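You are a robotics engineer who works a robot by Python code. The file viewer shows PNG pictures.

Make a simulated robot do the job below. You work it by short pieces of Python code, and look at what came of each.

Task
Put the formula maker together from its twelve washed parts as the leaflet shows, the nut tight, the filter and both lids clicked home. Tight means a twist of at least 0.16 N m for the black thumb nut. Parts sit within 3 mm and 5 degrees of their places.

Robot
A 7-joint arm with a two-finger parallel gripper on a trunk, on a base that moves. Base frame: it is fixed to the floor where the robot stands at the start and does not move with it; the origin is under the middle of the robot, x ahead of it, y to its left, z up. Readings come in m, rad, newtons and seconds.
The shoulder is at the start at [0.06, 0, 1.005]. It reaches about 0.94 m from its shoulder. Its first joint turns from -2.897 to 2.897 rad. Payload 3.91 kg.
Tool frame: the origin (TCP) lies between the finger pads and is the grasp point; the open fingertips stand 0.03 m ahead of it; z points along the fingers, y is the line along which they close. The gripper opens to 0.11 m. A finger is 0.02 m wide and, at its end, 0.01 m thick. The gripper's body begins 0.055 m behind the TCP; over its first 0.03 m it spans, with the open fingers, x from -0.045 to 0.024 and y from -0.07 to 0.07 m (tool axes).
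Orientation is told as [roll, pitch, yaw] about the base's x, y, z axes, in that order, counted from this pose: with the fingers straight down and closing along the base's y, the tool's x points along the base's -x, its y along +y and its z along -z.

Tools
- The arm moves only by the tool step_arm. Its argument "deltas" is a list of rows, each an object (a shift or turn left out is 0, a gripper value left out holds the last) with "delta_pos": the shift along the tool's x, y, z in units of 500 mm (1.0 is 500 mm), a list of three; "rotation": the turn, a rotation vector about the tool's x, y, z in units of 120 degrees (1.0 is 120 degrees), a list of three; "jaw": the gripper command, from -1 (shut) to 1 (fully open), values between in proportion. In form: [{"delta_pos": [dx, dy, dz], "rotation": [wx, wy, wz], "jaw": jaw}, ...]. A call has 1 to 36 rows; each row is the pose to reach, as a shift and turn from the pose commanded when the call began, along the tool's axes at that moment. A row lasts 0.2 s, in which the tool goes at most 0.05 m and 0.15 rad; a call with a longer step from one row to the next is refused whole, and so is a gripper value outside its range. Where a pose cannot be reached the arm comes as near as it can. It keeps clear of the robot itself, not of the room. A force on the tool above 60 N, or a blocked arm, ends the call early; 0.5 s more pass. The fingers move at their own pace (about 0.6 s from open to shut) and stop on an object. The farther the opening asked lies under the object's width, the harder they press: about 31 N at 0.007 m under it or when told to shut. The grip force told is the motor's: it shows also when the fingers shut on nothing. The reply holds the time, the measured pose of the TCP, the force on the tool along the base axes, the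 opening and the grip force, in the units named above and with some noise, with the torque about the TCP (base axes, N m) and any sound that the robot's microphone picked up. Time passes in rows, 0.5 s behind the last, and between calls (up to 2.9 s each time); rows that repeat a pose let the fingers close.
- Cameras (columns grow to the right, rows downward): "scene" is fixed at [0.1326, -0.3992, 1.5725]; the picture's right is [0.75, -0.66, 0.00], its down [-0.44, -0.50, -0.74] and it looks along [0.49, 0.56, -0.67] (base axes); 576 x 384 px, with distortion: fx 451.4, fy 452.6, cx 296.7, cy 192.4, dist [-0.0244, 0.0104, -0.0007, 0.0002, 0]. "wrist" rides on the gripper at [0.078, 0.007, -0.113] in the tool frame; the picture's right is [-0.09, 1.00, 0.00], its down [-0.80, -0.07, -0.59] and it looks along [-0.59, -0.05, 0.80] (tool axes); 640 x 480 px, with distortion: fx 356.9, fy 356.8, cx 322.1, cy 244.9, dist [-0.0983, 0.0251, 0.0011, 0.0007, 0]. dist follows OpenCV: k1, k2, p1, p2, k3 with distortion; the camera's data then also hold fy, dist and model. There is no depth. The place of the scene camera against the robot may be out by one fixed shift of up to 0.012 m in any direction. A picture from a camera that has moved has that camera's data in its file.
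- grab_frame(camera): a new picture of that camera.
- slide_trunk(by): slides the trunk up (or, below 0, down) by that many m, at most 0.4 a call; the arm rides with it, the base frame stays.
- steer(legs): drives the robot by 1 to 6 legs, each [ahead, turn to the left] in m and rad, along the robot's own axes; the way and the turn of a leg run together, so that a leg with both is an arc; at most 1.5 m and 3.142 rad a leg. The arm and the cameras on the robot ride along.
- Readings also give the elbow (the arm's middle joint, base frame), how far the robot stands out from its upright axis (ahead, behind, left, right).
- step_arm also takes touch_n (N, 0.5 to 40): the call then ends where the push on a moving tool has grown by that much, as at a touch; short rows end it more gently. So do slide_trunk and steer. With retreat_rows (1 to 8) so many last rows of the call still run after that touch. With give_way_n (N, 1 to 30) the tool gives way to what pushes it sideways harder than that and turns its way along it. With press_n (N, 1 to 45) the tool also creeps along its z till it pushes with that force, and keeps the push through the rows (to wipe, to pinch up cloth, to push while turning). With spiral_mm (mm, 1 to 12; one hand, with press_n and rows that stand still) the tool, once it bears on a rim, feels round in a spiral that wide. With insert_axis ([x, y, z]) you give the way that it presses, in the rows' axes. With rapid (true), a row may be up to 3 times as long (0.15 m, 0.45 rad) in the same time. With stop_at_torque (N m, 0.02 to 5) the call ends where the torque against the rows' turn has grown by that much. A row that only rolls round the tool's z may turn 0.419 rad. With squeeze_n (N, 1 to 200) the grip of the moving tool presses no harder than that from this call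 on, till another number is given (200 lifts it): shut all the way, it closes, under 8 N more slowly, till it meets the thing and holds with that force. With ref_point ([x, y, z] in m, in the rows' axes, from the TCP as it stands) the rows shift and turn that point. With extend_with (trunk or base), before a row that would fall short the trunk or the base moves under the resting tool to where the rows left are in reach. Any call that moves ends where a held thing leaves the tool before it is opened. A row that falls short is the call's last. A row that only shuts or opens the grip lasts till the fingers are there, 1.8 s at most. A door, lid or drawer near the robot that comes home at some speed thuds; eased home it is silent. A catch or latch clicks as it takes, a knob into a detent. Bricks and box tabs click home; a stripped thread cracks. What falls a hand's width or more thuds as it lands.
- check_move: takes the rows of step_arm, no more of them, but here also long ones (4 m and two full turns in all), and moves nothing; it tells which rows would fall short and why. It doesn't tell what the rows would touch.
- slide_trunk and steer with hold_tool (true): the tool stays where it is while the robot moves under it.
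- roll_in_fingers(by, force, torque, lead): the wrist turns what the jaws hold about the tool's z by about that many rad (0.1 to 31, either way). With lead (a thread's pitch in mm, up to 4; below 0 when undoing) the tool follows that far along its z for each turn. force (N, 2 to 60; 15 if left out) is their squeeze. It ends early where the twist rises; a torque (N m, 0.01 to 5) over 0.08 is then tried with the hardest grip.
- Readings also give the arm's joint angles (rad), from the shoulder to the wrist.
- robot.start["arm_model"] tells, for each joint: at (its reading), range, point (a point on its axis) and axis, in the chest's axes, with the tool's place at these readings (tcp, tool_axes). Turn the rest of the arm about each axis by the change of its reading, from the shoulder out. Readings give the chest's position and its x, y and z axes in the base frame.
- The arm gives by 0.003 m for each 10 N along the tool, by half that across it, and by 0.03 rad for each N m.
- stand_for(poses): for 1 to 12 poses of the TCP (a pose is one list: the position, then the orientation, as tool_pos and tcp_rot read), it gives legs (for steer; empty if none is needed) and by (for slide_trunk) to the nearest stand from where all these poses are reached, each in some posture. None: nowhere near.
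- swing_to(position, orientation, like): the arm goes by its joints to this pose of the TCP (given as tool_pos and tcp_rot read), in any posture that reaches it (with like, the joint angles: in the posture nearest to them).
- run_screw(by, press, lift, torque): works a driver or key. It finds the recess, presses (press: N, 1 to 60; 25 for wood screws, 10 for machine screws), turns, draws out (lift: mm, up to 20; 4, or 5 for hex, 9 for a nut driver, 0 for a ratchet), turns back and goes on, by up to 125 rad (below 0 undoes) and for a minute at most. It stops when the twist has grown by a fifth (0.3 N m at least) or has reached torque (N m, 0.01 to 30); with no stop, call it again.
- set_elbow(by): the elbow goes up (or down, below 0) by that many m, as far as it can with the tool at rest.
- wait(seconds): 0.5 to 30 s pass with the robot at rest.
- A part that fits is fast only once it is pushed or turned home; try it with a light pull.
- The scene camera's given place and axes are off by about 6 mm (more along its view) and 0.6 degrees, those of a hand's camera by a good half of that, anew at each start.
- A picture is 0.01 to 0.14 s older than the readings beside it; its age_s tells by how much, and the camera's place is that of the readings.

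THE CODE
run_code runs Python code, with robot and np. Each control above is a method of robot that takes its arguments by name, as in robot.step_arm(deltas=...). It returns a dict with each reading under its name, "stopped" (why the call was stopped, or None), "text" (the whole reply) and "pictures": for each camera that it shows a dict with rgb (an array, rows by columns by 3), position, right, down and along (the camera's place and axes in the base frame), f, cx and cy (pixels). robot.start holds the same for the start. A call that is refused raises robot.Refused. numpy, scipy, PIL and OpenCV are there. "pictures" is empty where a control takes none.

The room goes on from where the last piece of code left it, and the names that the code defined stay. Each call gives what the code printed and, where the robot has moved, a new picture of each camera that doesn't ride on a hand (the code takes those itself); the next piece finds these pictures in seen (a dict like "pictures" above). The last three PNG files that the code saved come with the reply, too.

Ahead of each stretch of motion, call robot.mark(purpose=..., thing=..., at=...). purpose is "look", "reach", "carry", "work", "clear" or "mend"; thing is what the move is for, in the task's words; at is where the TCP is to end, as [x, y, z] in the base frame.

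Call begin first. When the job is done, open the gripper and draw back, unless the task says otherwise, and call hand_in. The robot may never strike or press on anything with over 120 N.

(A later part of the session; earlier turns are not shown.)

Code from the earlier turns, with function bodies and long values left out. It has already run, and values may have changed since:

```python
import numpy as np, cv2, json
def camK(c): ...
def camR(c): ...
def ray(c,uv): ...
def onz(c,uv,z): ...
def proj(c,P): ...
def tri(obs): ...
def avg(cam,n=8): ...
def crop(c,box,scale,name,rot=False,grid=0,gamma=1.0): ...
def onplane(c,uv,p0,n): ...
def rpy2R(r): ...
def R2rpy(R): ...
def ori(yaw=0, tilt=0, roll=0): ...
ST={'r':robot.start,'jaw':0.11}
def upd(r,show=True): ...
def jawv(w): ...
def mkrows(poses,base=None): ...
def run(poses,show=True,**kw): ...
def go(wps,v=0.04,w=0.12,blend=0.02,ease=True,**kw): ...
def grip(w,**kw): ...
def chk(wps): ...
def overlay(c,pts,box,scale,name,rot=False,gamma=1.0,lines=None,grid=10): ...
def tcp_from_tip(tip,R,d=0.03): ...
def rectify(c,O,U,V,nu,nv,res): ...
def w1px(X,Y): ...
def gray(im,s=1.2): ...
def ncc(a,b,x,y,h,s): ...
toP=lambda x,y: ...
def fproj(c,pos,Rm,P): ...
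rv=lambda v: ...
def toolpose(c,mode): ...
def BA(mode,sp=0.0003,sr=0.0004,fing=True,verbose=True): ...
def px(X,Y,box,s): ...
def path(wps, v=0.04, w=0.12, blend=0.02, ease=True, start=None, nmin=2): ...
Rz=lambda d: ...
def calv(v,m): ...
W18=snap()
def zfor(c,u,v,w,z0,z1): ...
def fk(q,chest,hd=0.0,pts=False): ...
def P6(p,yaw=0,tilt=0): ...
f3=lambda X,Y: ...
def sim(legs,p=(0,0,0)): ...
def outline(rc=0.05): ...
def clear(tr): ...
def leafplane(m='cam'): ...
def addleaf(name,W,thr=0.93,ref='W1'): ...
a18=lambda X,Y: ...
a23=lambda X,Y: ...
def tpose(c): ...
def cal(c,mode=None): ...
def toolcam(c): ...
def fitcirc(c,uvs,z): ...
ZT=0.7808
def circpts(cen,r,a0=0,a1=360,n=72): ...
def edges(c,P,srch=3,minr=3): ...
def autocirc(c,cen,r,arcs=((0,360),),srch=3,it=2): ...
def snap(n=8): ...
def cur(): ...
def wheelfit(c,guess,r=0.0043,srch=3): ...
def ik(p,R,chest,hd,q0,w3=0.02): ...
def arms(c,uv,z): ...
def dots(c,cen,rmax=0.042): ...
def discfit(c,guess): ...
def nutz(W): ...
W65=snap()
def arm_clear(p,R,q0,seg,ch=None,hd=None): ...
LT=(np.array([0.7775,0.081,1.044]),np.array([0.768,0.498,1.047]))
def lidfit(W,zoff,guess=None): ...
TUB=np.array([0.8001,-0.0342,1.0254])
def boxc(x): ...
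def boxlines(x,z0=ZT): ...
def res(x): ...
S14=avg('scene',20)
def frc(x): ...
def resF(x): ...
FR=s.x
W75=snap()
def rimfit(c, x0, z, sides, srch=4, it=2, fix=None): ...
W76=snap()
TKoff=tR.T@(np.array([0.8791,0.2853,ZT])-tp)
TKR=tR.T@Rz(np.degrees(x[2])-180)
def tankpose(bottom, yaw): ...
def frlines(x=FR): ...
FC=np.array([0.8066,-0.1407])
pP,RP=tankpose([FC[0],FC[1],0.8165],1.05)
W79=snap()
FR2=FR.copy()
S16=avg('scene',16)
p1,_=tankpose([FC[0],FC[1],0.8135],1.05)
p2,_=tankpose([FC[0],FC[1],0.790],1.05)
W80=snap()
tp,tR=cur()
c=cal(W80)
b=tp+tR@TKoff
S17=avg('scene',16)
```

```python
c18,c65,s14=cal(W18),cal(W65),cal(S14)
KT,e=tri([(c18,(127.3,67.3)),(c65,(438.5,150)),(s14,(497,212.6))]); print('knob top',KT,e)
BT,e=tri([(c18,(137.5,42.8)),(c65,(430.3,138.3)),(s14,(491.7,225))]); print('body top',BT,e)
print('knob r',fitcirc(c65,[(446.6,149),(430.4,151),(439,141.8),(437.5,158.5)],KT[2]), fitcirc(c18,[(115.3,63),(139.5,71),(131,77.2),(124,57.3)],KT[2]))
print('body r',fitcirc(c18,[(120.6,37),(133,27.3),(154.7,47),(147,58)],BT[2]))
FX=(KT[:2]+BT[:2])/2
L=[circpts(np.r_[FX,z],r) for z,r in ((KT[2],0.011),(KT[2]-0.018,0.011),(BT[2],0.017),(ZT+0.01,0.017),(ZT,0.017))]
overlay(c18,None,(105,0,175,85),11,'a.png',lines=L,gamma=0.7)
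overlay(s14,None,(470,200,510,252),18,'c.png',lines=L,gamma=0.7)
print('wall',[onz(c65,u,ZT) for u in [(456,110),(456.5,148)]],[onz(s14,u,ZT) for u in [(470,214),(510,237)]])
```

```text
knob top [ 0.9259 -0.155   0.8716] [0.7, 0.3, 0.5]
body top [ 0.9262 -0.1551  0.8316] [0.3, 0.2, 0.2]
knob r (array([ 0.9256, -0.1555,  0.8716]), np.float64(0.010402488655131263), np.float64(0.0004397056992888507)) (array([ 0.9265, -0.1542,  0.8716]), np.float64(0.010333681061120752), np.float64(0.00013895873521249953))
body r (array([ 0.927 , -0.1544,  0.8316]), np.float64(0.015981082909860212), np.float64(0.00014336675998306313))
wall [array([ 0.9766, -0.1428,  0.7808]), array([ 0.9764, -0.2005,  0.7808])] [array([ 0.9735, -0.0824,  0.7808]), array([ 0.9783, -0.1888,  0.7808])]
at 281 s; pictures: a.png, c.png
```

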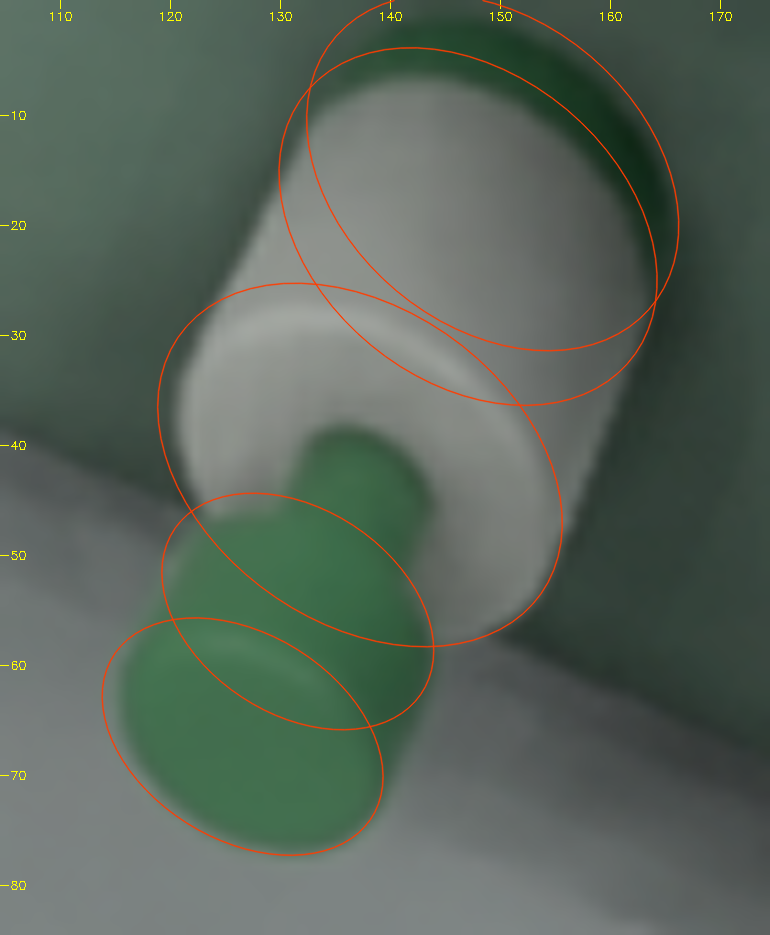

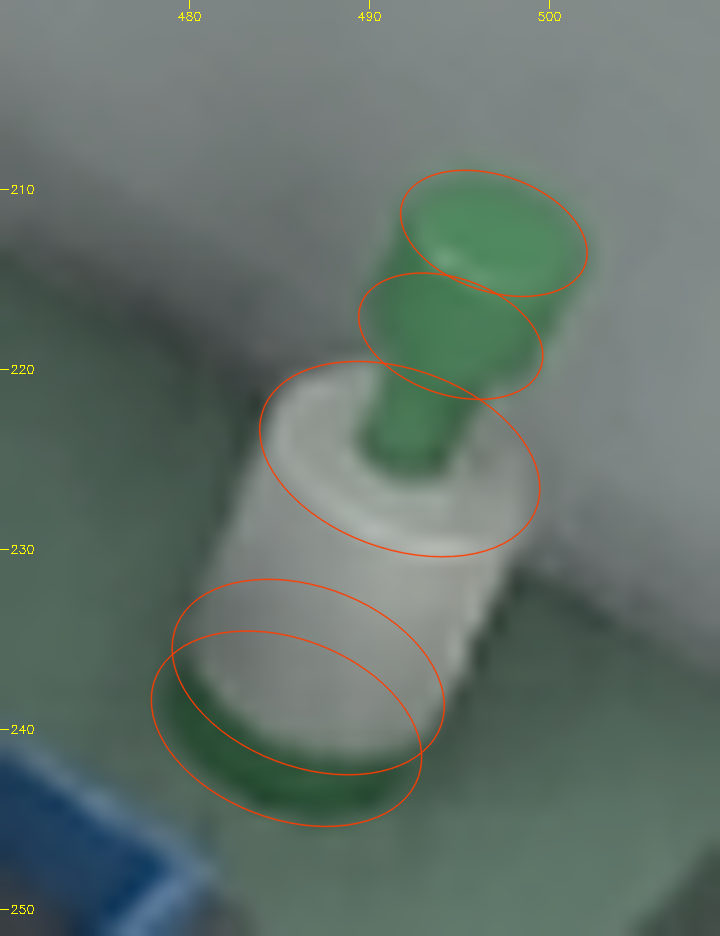

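```python
def bx(x,y,z,n=5):
    g=np.stack(np.meshgrid(np.linspace(*x,n),np.linspace(*y,n+2),np.linspace(*z,n)),-1).reshape(-1,3); return g
def handpts(w):
    a=np.linspace(0,2*np.pi,16,endpoint=False)
    cyl=lambda r,z0,z1:np.vstack([np.c_[r*np.cos(a),r*np.sin(a),np.full(16,z)] for z in np.linspace(z0,z1,3)])
    H={'finger':np.vstack([bx((-.01,.01),(s*w/2,s*(w/2+.010)),(0,.029),8) for s in (1,-1)]+[bx((-.01,.01),(s*w/2,s*(w/2+.014)),(-.055,0),8) for s in (1,-1)]),
       'rail':bx((-.024,.024),(-.058,.058),(-.105,-.055),9),'block':bx((-.046,-.02),(-.022,.022),(-.105,-.055),6),
       'wrist':np.vstack([cyl(.04,-.135,-.105),cyl(.052,-.19,-.14),cyl(.068,-.24,-.175)]),'cam':np.vstack([bx((.065,.108),(-.012,.026),(-.145,-.098),4),bx((.024,.07),(-.005,.02),(-.125,-.098),3)])}
    return H
def sdbox(P,c,h,yaw=0):
    Q=np.abs((P-np.array(c))@Rz(yaw))-np.array(h); return np.linalg.norm(np.maximum(Q,0),axis=1)+np.minimum(Q.max(1),0)
def sdcyl(P,c,r,z1):
    Q=np.c_[np.linalg.norm(P[:,:2]-np.array(c),axis=1)-r,P[:,2]-z1]; return np.linalg.norm(np.maximum(Q,0),axis=1)+np.minimum(Q.max(1),0)
TC=np.array([0.8068,-0.1412])
def obst(P,tank=True):
    o={'body':sdbox(P,(0.805,-0.034,0.86),(0.076,0.0705,0.0858),1.05),'deck':sdbox(P,(0.823,-0.033,0.95),(0.038,0.068,0.007),1.05),'lug':sdbox(P,(0.802,-0.092,0.965),(0.016,0.0105,0.013),1.05),
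       'tub':np.minimum(sdcyl(P,TUB[:2],0.051,1.033)+ (P[:,2]<0.94)*1,sdcyl(P,TUB[:2],0.013,1.047)+(P[:,2]<0.94)*1),'wall':0.9695-0.023*(P[:,1]-0.13)-P[:,0],'leaf':np.linalg.norm(P[:,None]-np.linspace(*LT,40)[None],axis=2).min(1)}
    if tank: o['tank']=np.maximum(sdbox(P,(*TC,0.845),(0.055,0.0278,0.05),1.05),-sdbox(P,(*TC,0.9),(0.0525,0.0253,0.102),1.05))
    return o
def clr(poses,w,tank=True,top=4):
    best={}
    for ps in poses:
        p,R=ps[:2]; ww=ps[2] if len(ps)>2 and ps[2] is not None else w
        for k,H in handpts(ww).items():
            for j,dv in obst(p+H@R.T,tank).items(): best[(k,j)]=min(best.get((k,j),9),dv.min())
    return [(k,round(v*1000,1)) for k,v in sorted(best.items(),key=lambda t:t[1])[:top]]
FIL=np.array([0.9263,-0.1549]); KZ=0.863; KO=0.017
q=np.array(ST['r']['joint angles']); ch=np.array(ST['r']['chest position']); hd=ST['r']['robot x, y, heading'][2]
for tilt in (18,22,26):
    for yaw in (10,18,26):
        R=ori(yaw,tilt); p=np.r_[FIL,KZ]-R[:,2]*KO; qq,e=ik(p,R,ch,hd,q); print('pick',tilt,yaw,qq.round(2),round(e,4),clr([(p,R)],0.036,top=3))
    for yaw in (75,91):
        R=ori(yaw,tilt); p=np.r_[TC,KZ+0.017]-R[:,2]*KO; qq,e=ik(p,R,ch,hd,q); print('place',tilt,yaw,qq.round(2),round(e,4),clr([(p,R)],0.03,top=3))
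```

```text
pick 18 10 [ 0.55  1.44  0.    0.52  0.25  0.96 -0.88] 0.0 [(('rail', 'body'), np.float64(1.0)), (('rail', 'deck'), np.float64(7.4)), (('block', 'wall'), np.float64(24.9))]
pick 18 18 [ 0.56  1.52  0.    0.36  0.27  1.07 -1.02] 0.0 [(('rail', 'body'), np.float64(4.9)), (('rail', 'deck'), np.float64(14.0)), (('block', 'wall'), np.float64(22.7))]
pick 18 26 [ 0.57  1.59  0.01  0.21  0.28  1.18 -1.14] 0.0028 [(('rail', 'body'), np.float64(7.7)), (('rail', 'deck'), np.float64(19.3)), (('block', 'wall'), np.float64(21.0))]
place 18 75 [ 0.66  1.24  0.01  0.91  0.31  1.14 -2.15] 0.0 [(('finger', 'tank'), np.float64(3.6)), (('block', 'lug'), np.float64(12.2)), (('block', 'deck'), np.float64(14.4))]
place 18 91 [ 0.65  1.31  0.01  0.76  0.25  1.28 -2.36] 0.0 [(('finger', 'tank'), np.float64(7.6)), (('block', 'lug'), np.float64(17.1)), (('block', 'deck'), np.float64(18.9))]
pick 22 10 [ 0.57  1.38  0.    0.66  0.35  0.84 -0.97] 0.0 [(('rail', 'body'), np.float64(1.0)), (('rail', 'deck'), np.float64(7.3)), (('rail', 'tank'), np.float64(26.4))]
pick 22 18 [ 0.58  1.44  0.    0.55  0.37  0.94 -1.11] 0.0 [(('rail', 'body'), np.float64(4.9)), (('rail', 'deck'), np.float64(13.9)), (('rail', 'tank'), np.float64(25.3))]
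pick 22 26 [ 0.59  1.55  0.    0.32  0.37  1.11 -1.21] 0.0 [(('rail', 'body'), np.float64(7.6)), (('rail', 'deck'), np.float64(19.1)), (('finger', 'wall'), np.float64(25.1))]
place 22 75 [ 0.68  1.27  0.01  0.85  0.36  1.2  -2.18] 0.0 [(('finger', 'tank'), np.float64(2.7)), (('finger', 'body'), np.float64(17.0)), (('block', 'lug'), np.float64(17.8))]
place 22 91 [ 0.66  1.36  0.01  0.66  0.29  1.38 -2.37] 0.0 [(('finger', 'tank'), np.float64(6.2)), (('finger', 'body'), np.float64(22.5)), (('block', 'lug'), np.float64(22.9))]
pick 26 10 [ 0.58  1.35  0.01  0.77  0.45  0.75 -1.08] 0.0 [(('rail', 'body'), np.float64(0.8)), (('rail', 'deck'), np.float64(7.2)), (('rail', 'tank'), np.float64(22.1))]
pick 26 18 [ 0.59  1.4   0.01  0.66  0.47  0.86 -1.21] 0.0 [(('rail', 'body'), np.float64(4.8)), (('rail', 'deck'), np.float64(13.8)), (('rail', 'tank'), np.float64(21.7))]
pick 26 26 [ 0.6   1.48  0.01  0.49  0.47  1.   -1.31] 0.0 [(('rail', 'body'), np.float64(7.5)), (('rail', 'deck'), np.float64(18.9)), (('rail', 'tank'), np.float64(21.7))]
place 26 75 [ 0.7   1.31  0.01  0.79  0.42  1.27 -2.21] 0.0 [(('finger', 'tank'), np.float64(2.0)), (('finger', 'body'), np.float64(16.5)), (('block', 'lug'), np.float64(23.4))]
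place 26 91 [ 0.68  1.44  0.01  0.52  0.34  1.5  -2.37] 0.0 [(('finger', 'tank'), np.float64(4.9)), (('finger', 'body'), np.float64(22.0)), (('block', 'lug'), np.float64(28.8))]
at 281 s; pictures: none, as the robot has not moved
```

```python
RF=ori(22,24); pF=np.r_[FIL,KZ]-RF[:,2]*KO; print(pF)
p,R=cur()
wps=[(p+np.array([0,-0.002,0.05]),R,None),(np.array([0.865,-0.174,0.95]),ori(15,17),0.04),(pF-RF[:,2]*0.04+np.array([0,-0.003,0]),RF,None)]
ST['jaw']=0.018
P_=path(wps,v=0.03,w=0.12,blend=0.02)
for ps in P_: print(ps[0].round(3),clr([ps],0.018,top=2))
chk([(w_[0],w_[1]) for w_ in wps]+[(pF,RF)])
print(clr([(pF,RF)],0.04))
qq,e=ik(pF,RF,ch,hd,q); Pq=fk(qq,ch,hd,True)[2]; A=np.linspace(Pq[4],Pq[5],30); print(qq.round(2),Pq[3:6].round(3),obst(A)['tub'].min())
```

```text
[ 0.9199 -0.1575  0.8785]
[ 0.807 -0.168  0.905] [(('rail', 'lug'), np.float64(7.3)), (('finger', 'tank'), np.float64(7.6))]
[ 0.807 -0.169  0.926] [(('finger', 'tank'), np.float64(6.7)), (('rail', 'lug'), np.float64(8.9))]
[ 0.813 -0.17   0.945] [(('finger', 'tank'), np.float64(21.3)), (('rail', 'lug'), np.float64(24.5))]
[ 0.829 -0.171  0.949] [(('finger', 'tank'), np.float64(23.9)), (('rail', 'lug'), np.float64(27.5))]
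[ 0.846 -0.173  0.949] [(('finger', 'tank'), np.float64(24.0)), (('rail', 'lug'), np.float64(28.9))]
[ 0.863 -0.173  0.947] [(('finger', 'tank'), np.float64(21.5)), (('rail', 'lug'), np.float64(28.9))]
[ 0.883 -0.171  0.934] [(('finger', 'tank'), np.float64(14.7)), (('rail', 'lug'), np.float64(28.0))]
[ 0.899 -0.168  0.92 ] [(('finger', 'tank'), np.float64(24.2)), (('rail', 'deck'), np.float64(24.6))]
[ 0.905 -0.167  0.915] [(('rail', 'deck'), np.float64(22.1)), (('rail', 'body'), np.float64(26.1))]
every row is in reach
[(('rail', 'body'), np.float64(6.3)), (('rail', 'deck'), np.float64(16.7)), (('rail', 'tank'), np.float64(23.5)), (('finger', 'wall'), np.float64(25.6))]
[ 0.59  1.45  0.01  0.53  0.42  0.96 -1.21] [[ 0.565  0.001  1.17 ]
 [ 0.662 -0.066  1.161]
 [ 0.843 -0.189  1.066]] 0.0907175645024155
at 281 s; pictures: scene
```

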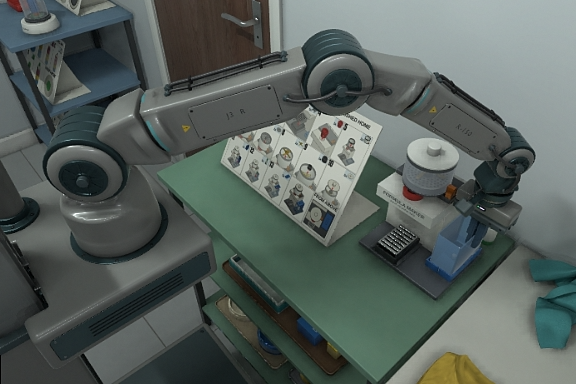

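```python
robot.mark(purpose='clear',thing='tank',at=[float(p[0]),float(p[1]),0.948])
r=grip(0.018)
robot.mark(purpose='reach',thing='filter',at=[float(a) for a in pF])
r=run(P_)
W81=snap(); tp,tR=cur(); print(tp,np.degrees(R2rpy(tR))); c=cal(W81)
L=[circpts(np.r_[FIL,z],r_) for z,r_ in ((0.8716,0.0102),(0.8546,0.0102),(0.8316,0.016),(ZT,0.016))]
crop(c,(200,0,480,260),4,'a.png',gamma=0.8,grid=20)
overlay(c,None,(200,0,480,260),4,'b.png',lines=L,gamma=0.8,grid=20)
```

```text
t 282.0 pos [0.8077, -0.1665, 0.8977] rpy [ 0.  -0.1  1.1] F [-0.8, 0.4, -0.4] T [-0.02, 0.01, 0.01] open 0.0185 grip 0.0 stop: None
    mean force: [0.03, 0.01, -0.2]
    joint angles: [0.578, 1.182, -0.031, 0.995, 0.037, 0.965, -0.641]
    joints allow a turn about the tool's z of: [4.014, -2.793]
t 284.3 pos [0.9022, -0.1686, 0.9141] rpy [ -0.5 -24.   21.8] F [0.0, 0.2, -0.2] T [0.02, 0.0, -0.04] open 0.0405 grip 0.0 stop: None
    joint angles: [0.702, 1.325, 0.264, 0.709, 0.129, 0.899, -1.124]
    joints allow a turn about the tool's z of: [4.363, -2.094]
cam-read offset mm [-0.1079 -0.3592  1.7544]
[ 0.9021 -0.1688  0.915 ] [ -0.272  -23.9912  21.175 ]
at 284 s; pictures: scene, a.png, b.png
```

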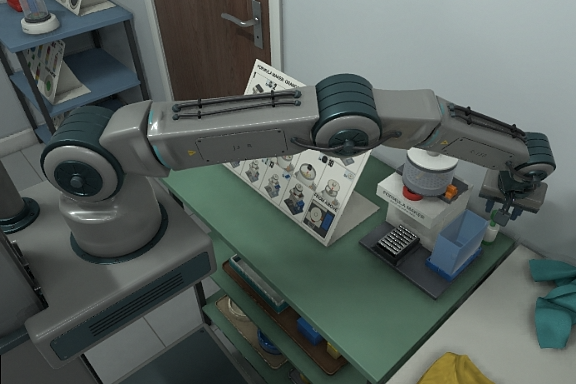

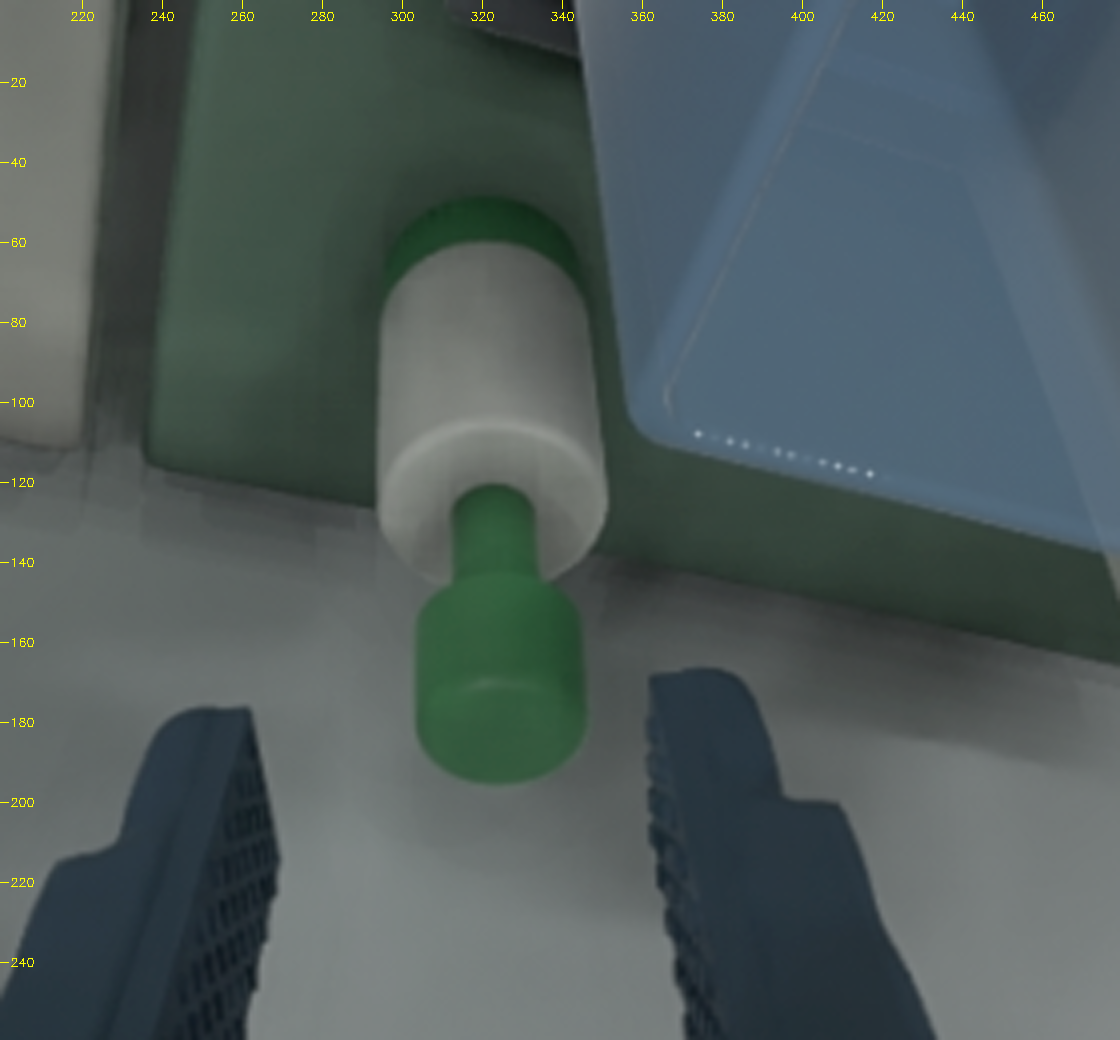

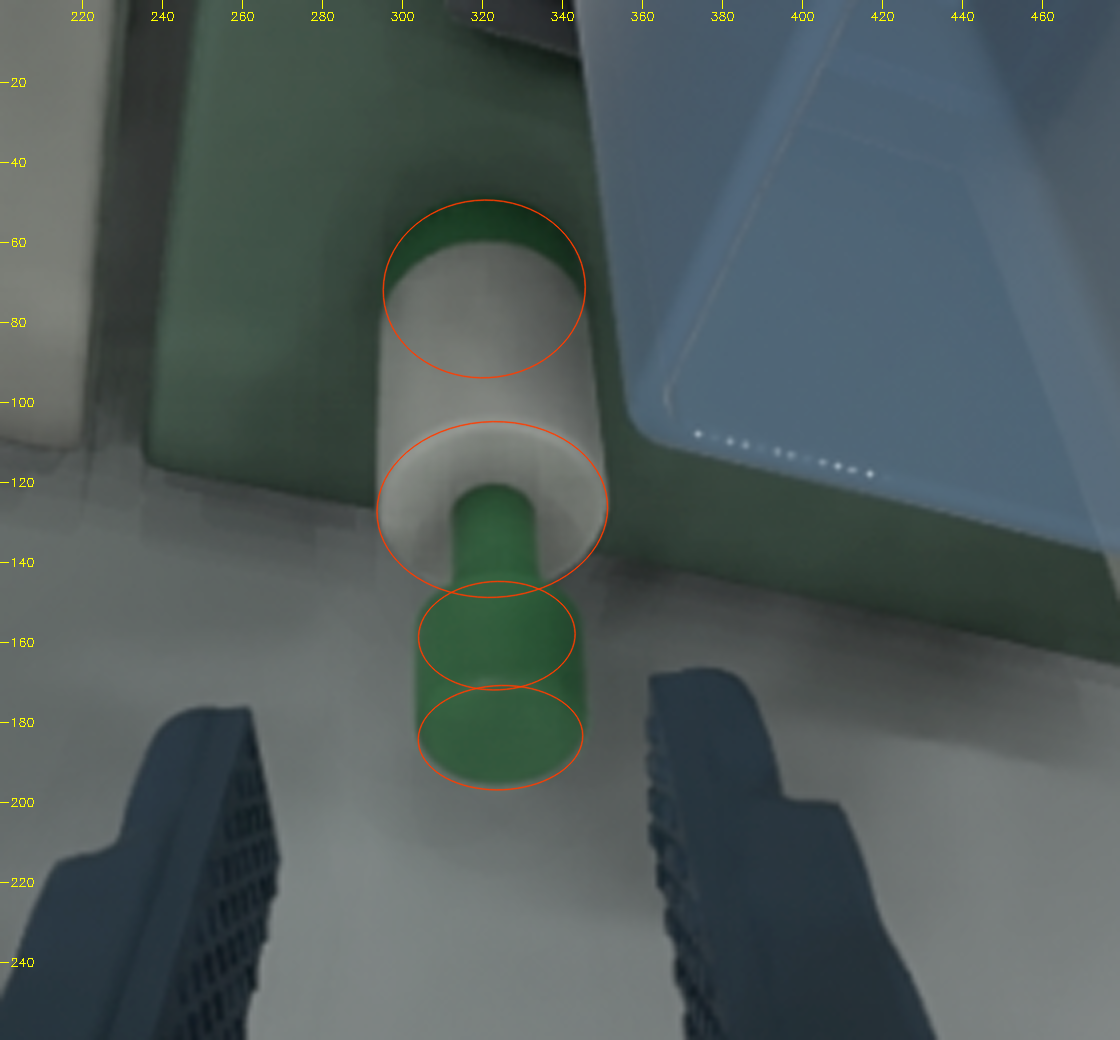

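```python
KZ=0.8622; pF=np.r_[FIL,KZ]-RF[:,2]*KO
r=go([(pF-RF[:,2]*0.022,RF,None),(pF,RF,None)],v=0.005,blend=0.005,touch_n=3)
W82=snap(); tp,tR=cur(); print(tp,pF,np.degrees(R2rpy(tR))); c=cal(W82)
L=[circpts(np.r_[FIL,z],r_) for z,r_ in ((0.8706,0.0108),(0.8536,0.0108),(0.8316,0.016),(ZT,0.016))]
overlay(c,None,(200,20,480,280),4,'b.png',lines=L,gamma=0.8,grid=20)
print('knob in tool',tR.T@(np.r_[FIL,KZ]-tp))
```

```text
t 286.7 pos [0.9217, -0.1563, 0.879] rpy [ -0.5 -24.1  22.8] F [1.2, -0.1, 0.0] T [0.05, 0.01, -0.01] open 0.0405 grip 0.1 stop: None
    joint angles: [0.653, 1.456, 0.26, 0.529, 0.122, 0.944, -1.119]
    joints allow a turn about the tool's z of: [4.189, -1.92]
cam-read offset mm [-0.6886 -0.9365  1.7885]
[ 0.9214 -0.1568  0.8799] [ 0.9199 -0.1575  0.8777] [ -0.2176 -24.0048  22.1345]
knob in tool [ 0.0024 -0.      0.0183]
at 287 s; pictures: scene, b.png
```

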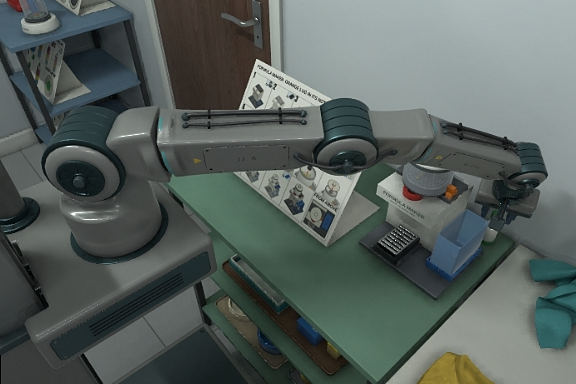

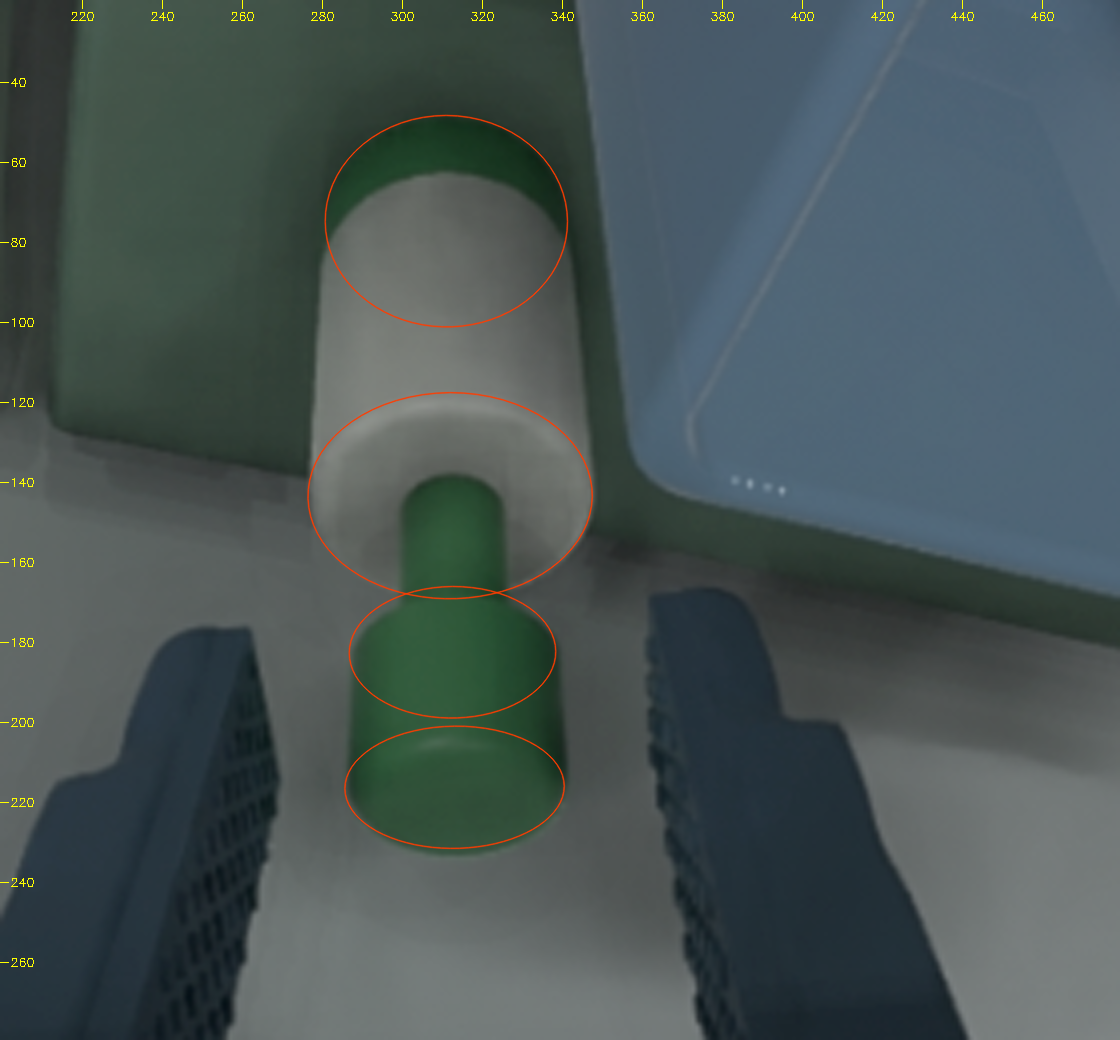

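```python
r=grip(0.0,squeeze_n=36)
W83=snap(); tp,tR=cur(); print(tp,np.degrees(R2rpy(tR))); c=cal(W83)
overlay(c,None,(240,30,390,260),4,'b.png',lines=L,gamma=0.8,grid=20)
cf,rf,sd,E=autocirc(c,np.r_[FIL,ZT],0.016,arcs=((202-70,202+70),),srch=2); print('foot',cf,rf,sd)
cb,rb,sd,E=autocirc(c,np.r_[FIL,0.8316],0.016,arcs=((202+80,202+120),(202-120,202-80)),srch=2); print('body',cb,rb,sd)
crop(c,(265,35,360,175),8,'a.png',gamma=0.7,grid=10)
```

```text
t 287.2 pos [0.9216, -0.1564, 0.879] rpy [ -0.5 -24.1  22.9] F [0.2, 0.6, 0.8] T [0.01, 0.0, 0.04] open 0.0203 grip 31.1 stop: None
    mean force: [0.22, -0.2, 0.18]
    joint angles: [0.651, 1.457, 0.26, 0.527, 0.122, 0.946, -1.119]
    joints allow a turn about the tool's z of: [4.189, -1.92]
cam-read offset mm [-0.6869 -0.9669  1.8748]
[ 0.9213 -0.1569  0.8799] [ -0.2351 -24.0007  22.2015]
foot [ 0.9268 -0.1547  0.7808] 0.016192490188648198 9.589228032120434e-05
body [ 0.9266 -0.1548  0.8316] 0.01597239763552099 7.54163983761755e-05
at 287 s; pictures: scene, b.png, a.png
```

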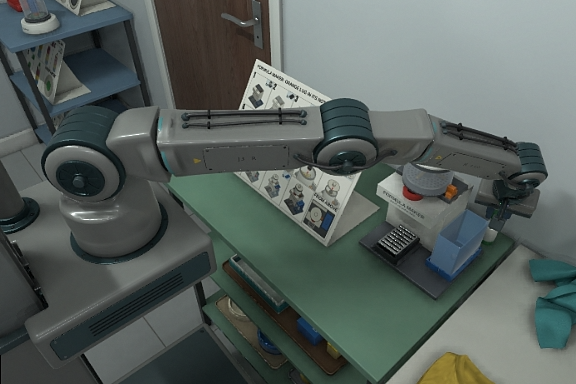

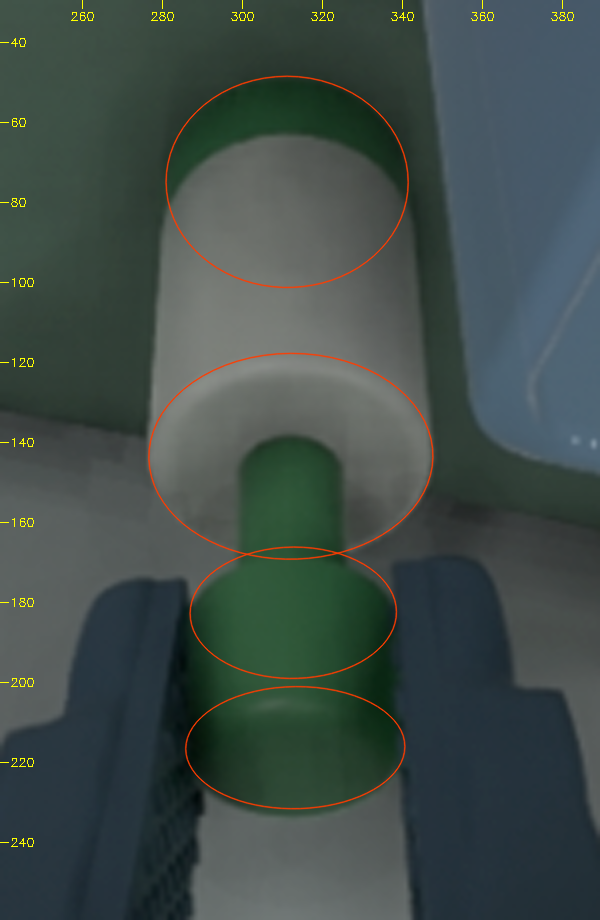

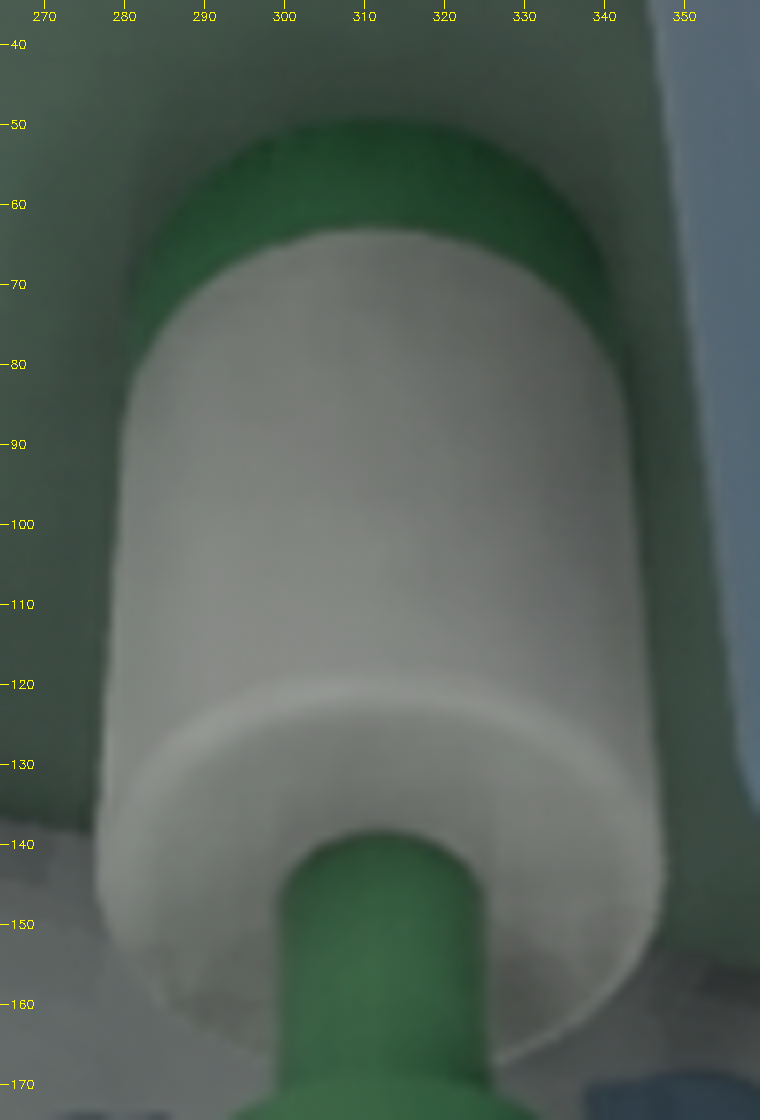

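```python
FLoff=tR.T@(np.array([0.9266,-0.1548,ZT])-tp); FLR=tR.copy(); yaw0=22.2
def filpose(foot,yaw):
    R=Rz(yaw-yaw0)@FLR; return np.array(foot)-R@FLoff,R
c80=cal(W80); 
for z in (0.806,0.808,0.810): print('peg',autocirc(c80,np.r_[TC,z],0.005,arcs=((-110,110),),srch=3)[:3])
c76=cal(W76); c75=cal(W75)
print('pegtop',tri([(c75,(340.2,105.3)),(c76,(358.8,139.3)),(cal(W18),(458.3,150.8))]))
wps=[filpose([0.9245,-0.158,0.81],22.2)+(None,0.012),filpose([0.905,-0.160,0.922],30)+(None,),filpose([0.84,-0.147,0.925],66)+(None,),filpose([TC[0],TC[1],0.922],88)+(None,),filpose([TC[0],TC[1],0.905],88)+(None,0.012)]
P_=path(wps,v=0.03,w=0.13,blend=0.02)
for ps in P_:
    f=ps[0]+ps[1]@FLoff; a=np.linspace(0,6.28,16); FP=np.vstack([np.c_[f[0]+.016*np.cos(a),f[1]+.016*np.sin(a),np.full(16,f[2]+h)] for h in (0,0.025,0.05)])
    print(f.round(3),clr([ps],0.021,top=1),round(min(v.min() for v in obst(FP).values())*1000,1),ik(ps[0],ps[1],ch,hd,q)[0][[3,5,6]].round(2))
chk([(w_[0],w_[1]) for w_ in wps]+[filpose([TC[0],TC[1],0.795],88)])
```

```text
peg (array([ 0.8074, -0.1409,  0.806 ]), np.float64(0.0047013314497162464), np.float64(5.282557050492801e-05))
peg (array([ 0.8066, -0.1411,  0.808 ]), np.float64(0.00465677278101064), np.float64(5.711791130901968e-05))
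peg (array([ 0.8059, -0.1413,  0.81  ]), np.float64(0.004618870712803766), np.float64(4.7836080827748615e-05))
pegtop (array([0.8791, 0.2838, 0.7915]), [0.7, 0.5, 1.2])
[ 0.926 -0.155  0.784] [(('rail', 'body'), np.float64(6.3))] 33.7 [ 0.53  0.96 -1.21]
[ 0.926 -0.156  0.792] [(('rail', 'body'), np.float64(7.2))] 34.3 [ 0.55  0.97 -1.21]
[ 0.925 -0.157  0.804] [(('rail', 'body'), np.float64(13.0))] 35.2 [ 0.57  0.97 -1.21]
[ 0.922 -0.158  0.824] [(('rail', 'deck'), np.float64(22.7))] 38.0 [ 0.6   0.99 -1.23]
[ 0.917 -0.159  0.852] [(('finger', 'wall'), np.float64(36.4))] 39.4 [ 0.64  1.03 -1.26]
[ 0.912 -0.159  0.88 ] [(('finger', 'wall'), np.float64(41.0))] 34.4 [ 0.65  1.07 -1.29]
[ 0.907 -0.16   0.908] [(('finger', 'wall'), np.float64(45.8))] 31.9 [ 0.66  1.12 -1.31]
[ 0.898 -0.158  0.922] [(('rail', 'wall'), np.float64(51.7))] 33.6 [ 0.67  1.17 -1.39]
[ 0.885 -0.156  0.923] [(('finger', 'deck'), np.float64(54.6))] 28.9 [ 0.68  1.22 -1.52]
[ 0.872 -0.153  0.924] [(('finger', 'deck'), np.float64(51.5))] 28.5 [ 0.69  1.27 -1.65]
[ 0.859 -0.151  0.924] [(('finger', 'lug'), np.float64(46.0))] 29.1 [ 0.69  1.32 -1.77]
[ 0.846 -0.148  0.925] [(('finger', 'lug'), np.float64(36.7))] 28.5 [ 0.7   1.37 -1.89]
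[ 0.834 -0.146  0.924] [(('finger', 'lug'), np.float64(32.3))] 26.0 [ 0.7   1.42 -2.  ]
[ 0.823 -0.144  0.924] [(('finger', 'lug'), np.float64(31.4))] 23.9 [ 0.69  1.47 -2.12]
[ 0.813 -0.142  0.922] [(('finger', 'lug'), np.float64(30.8))] 21.9 [ 0.69  1.52 -2.23]
[ 0.807 -0.141  0.916] [(('finger', 'lug'), np.float64(27.2))] 20.8 [ 0.69  1.53 -2.29]
[ 0.807 -0.141  0.908] [(('finger', 'lug'), np.float64(23.7))] 12.9 [ 0.7   1.51 -2.3 ]
[ 0.807 -0.141  0.905] [(('finger', 'lug'), np.float64(23.1))] 10.0 [ 0.7   1.51 -2.3 ]
every row is in reach
at 287 s; pictures: scene
```

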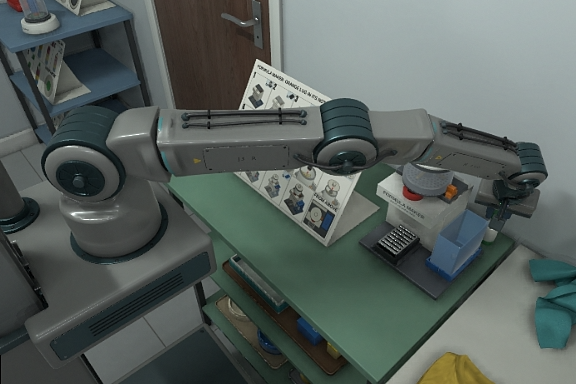

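```python
robot.mark(purpose='carry',thing='filter',at=[float(a) for a in filpose([TC[0],TC[1],0.798],88)[0]])
r=run(P_)
W84=snap(); tp,tR=cur(); c=cal(W84); f=tp+tR@FLoff; ax=tR@FLR.T@np.array([0,0,1.]); print('foot',f,'axis',ax)
TKP=np.r_[TC,np.radians(1.2),0.1092,0.0556,0.1]
overlay(c,None,(130,0,510,280),3,'b.png',lines=boxlines(TKP,0.7949)+[circpts(f,0.016),circpts(f+ax*0.0508,0.016),circpts(np.r_[0.807,-0.141,0.806],0.0048)],gamma=0.8,grid=20)
crop(c,(130,0,510,280),3,'a.png',gamma=0.8,grid=20)
```

```text
t 291.3 pos [0.808, -0.1467, 1.0031] rpy [ -0.5 -24.4  88.6] F [0.2, 0.1, -0.2] T [0.0, 0.01, -0.01] open 0.0203 grip 30.4 stop: None
    joint angles: [0.805, 1.227, 0.428, 0.688, -0.047, 1.499, -2.152]
    joints allow a turn about the tool's z of: [5.411, -0.873]
cam-read offset mm [-0.8371 -0.7421  0.458 ]
foot [ 0.8079 -0.1408  0.9042] axis [ 0.0002 -0.0054  1.    ]
at 291 s; pictures: scene, b.png, a.png
```

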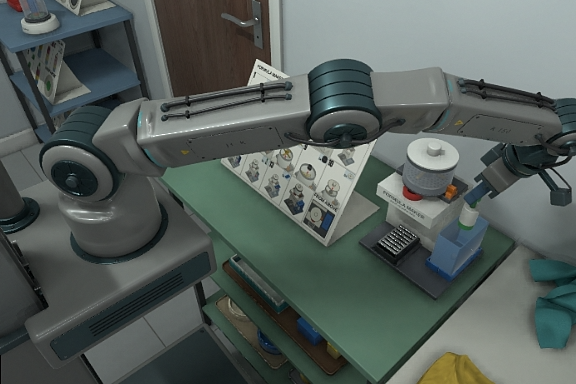

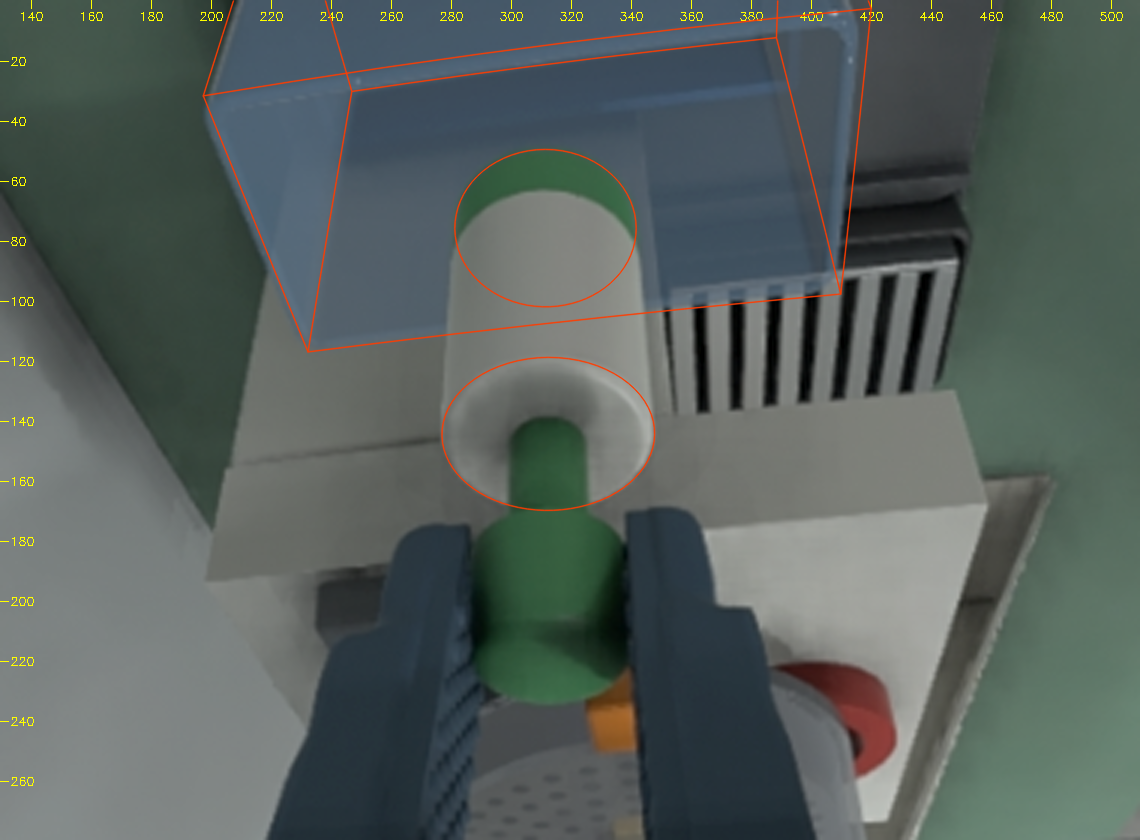

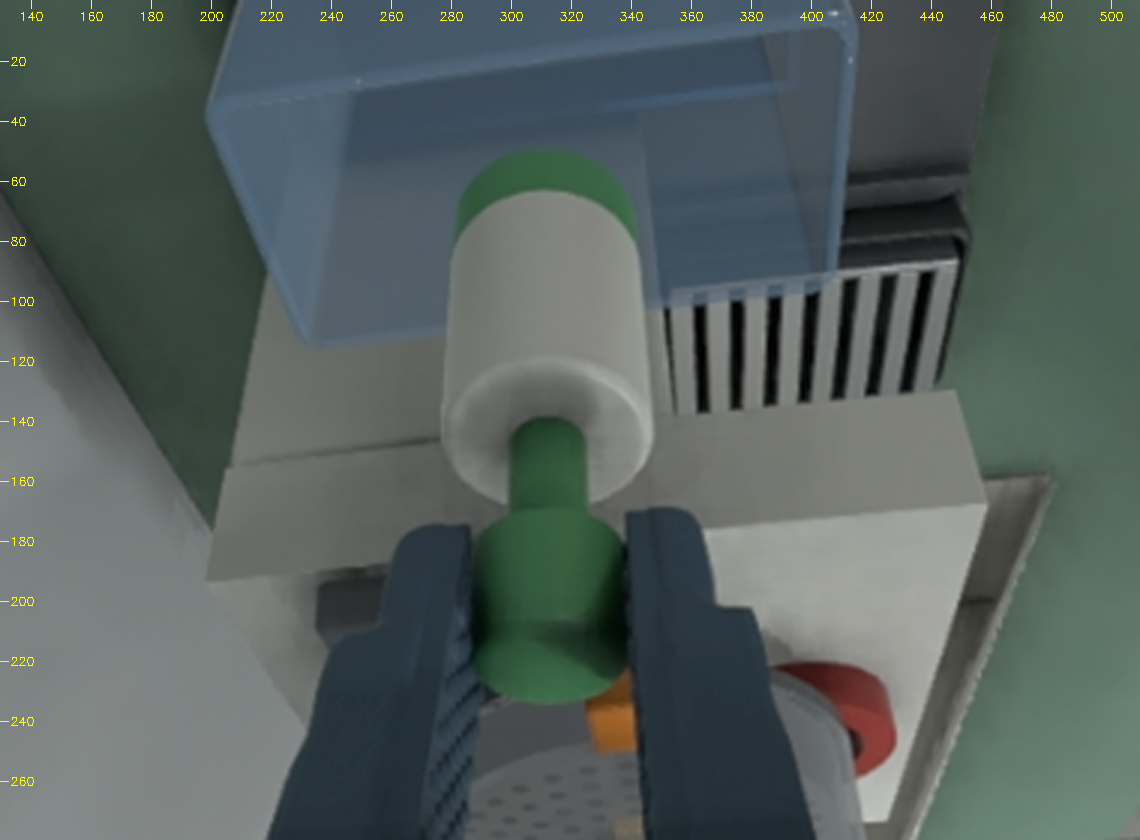

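```python
SD=[('L',-1,0.3,0.85),('L',-1,-0.85,-0.5),('L',1,-0.7,0.8),('S',1,-0.7,0.7),('S',-1,-0.7,0.6)]
x,sd,n=rimfit(c,TKP+np.array([0.0006,0,0,0,0,0]),0.8949,SD,srch=2); print(x,np.degrees(x[2]),sd,n)
PEG=np.array([0.8072,-0.1411])
pp,Rp=filpose([PEG[0],PEG[1],0.822],88)
r=go([(pp,Rp,None)],v=0.015)
W85=snap(); tp,tR=cur(); c=cal(W85); f=tp+tR@FLoff; ax=tR@FLR.T@np.array([0,0,1.]); print('foot',f,'axis',ax)
overlay(c,None,(100,0,540,280),3,'b.png',lines=boxlines(np.r_[x,0.1],0.7949)+[circpts(f,0.016),circpts(f+ax*0.0508,0.016),circpts(np.r_[PEG,0.806],0.0048),circpts(np.r_[PEG,0.798],0.005)],gamma=0.8,grid=20)
def stretch(c,box,scale,name,lo=1,hi=99):
    x0,y0,x1,y1=box; im=c['rgb'][y0:y1,x0:x1].astype(float); a=np.percentile(im,lo,axis=(0,1)); b=np.percentile(im,hi,axis=(0,1))
    d=dict(c); rgb=np.clip((c['rgb'].astype(float)-a)/(b-a)*255,0,255).astype(np.uint8); d['rgb']=rgb; crop(d,box,scale,name,grid=10); return d
d85=stretch(c,(265,10,360,110),9,'a.png')
```

```text
[ 0.808  -0.1412  0.0309  0.1091  0.055 ] 1.7713308881919598 0.24119124508488693 [18, 25, 25, 24, 25]
t 293.4 pos [0.8055, -0.1467, 0.9212] rpy [ -0.5 -24.4  88.6] F [0.7, 0.3, -0.8] T [-0.02, 0.0, 0.0] open 0.0203 grip 31.0 stop: None
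    joint angles: [0.799, 1.344, 0.414, 0.686, -0.061, 1.393, -2.189]
    joints allow a turn about the tool's z of: [5.411, -0.873]
cam-read offset mm [-0.2852 -0.3601  0.8187]
foot [ 0.8057 -0.1406  0.8225] axis [-0.0007 -0.006   1.    ]
at 293 s; pictures: scene, b.png, a.png
```

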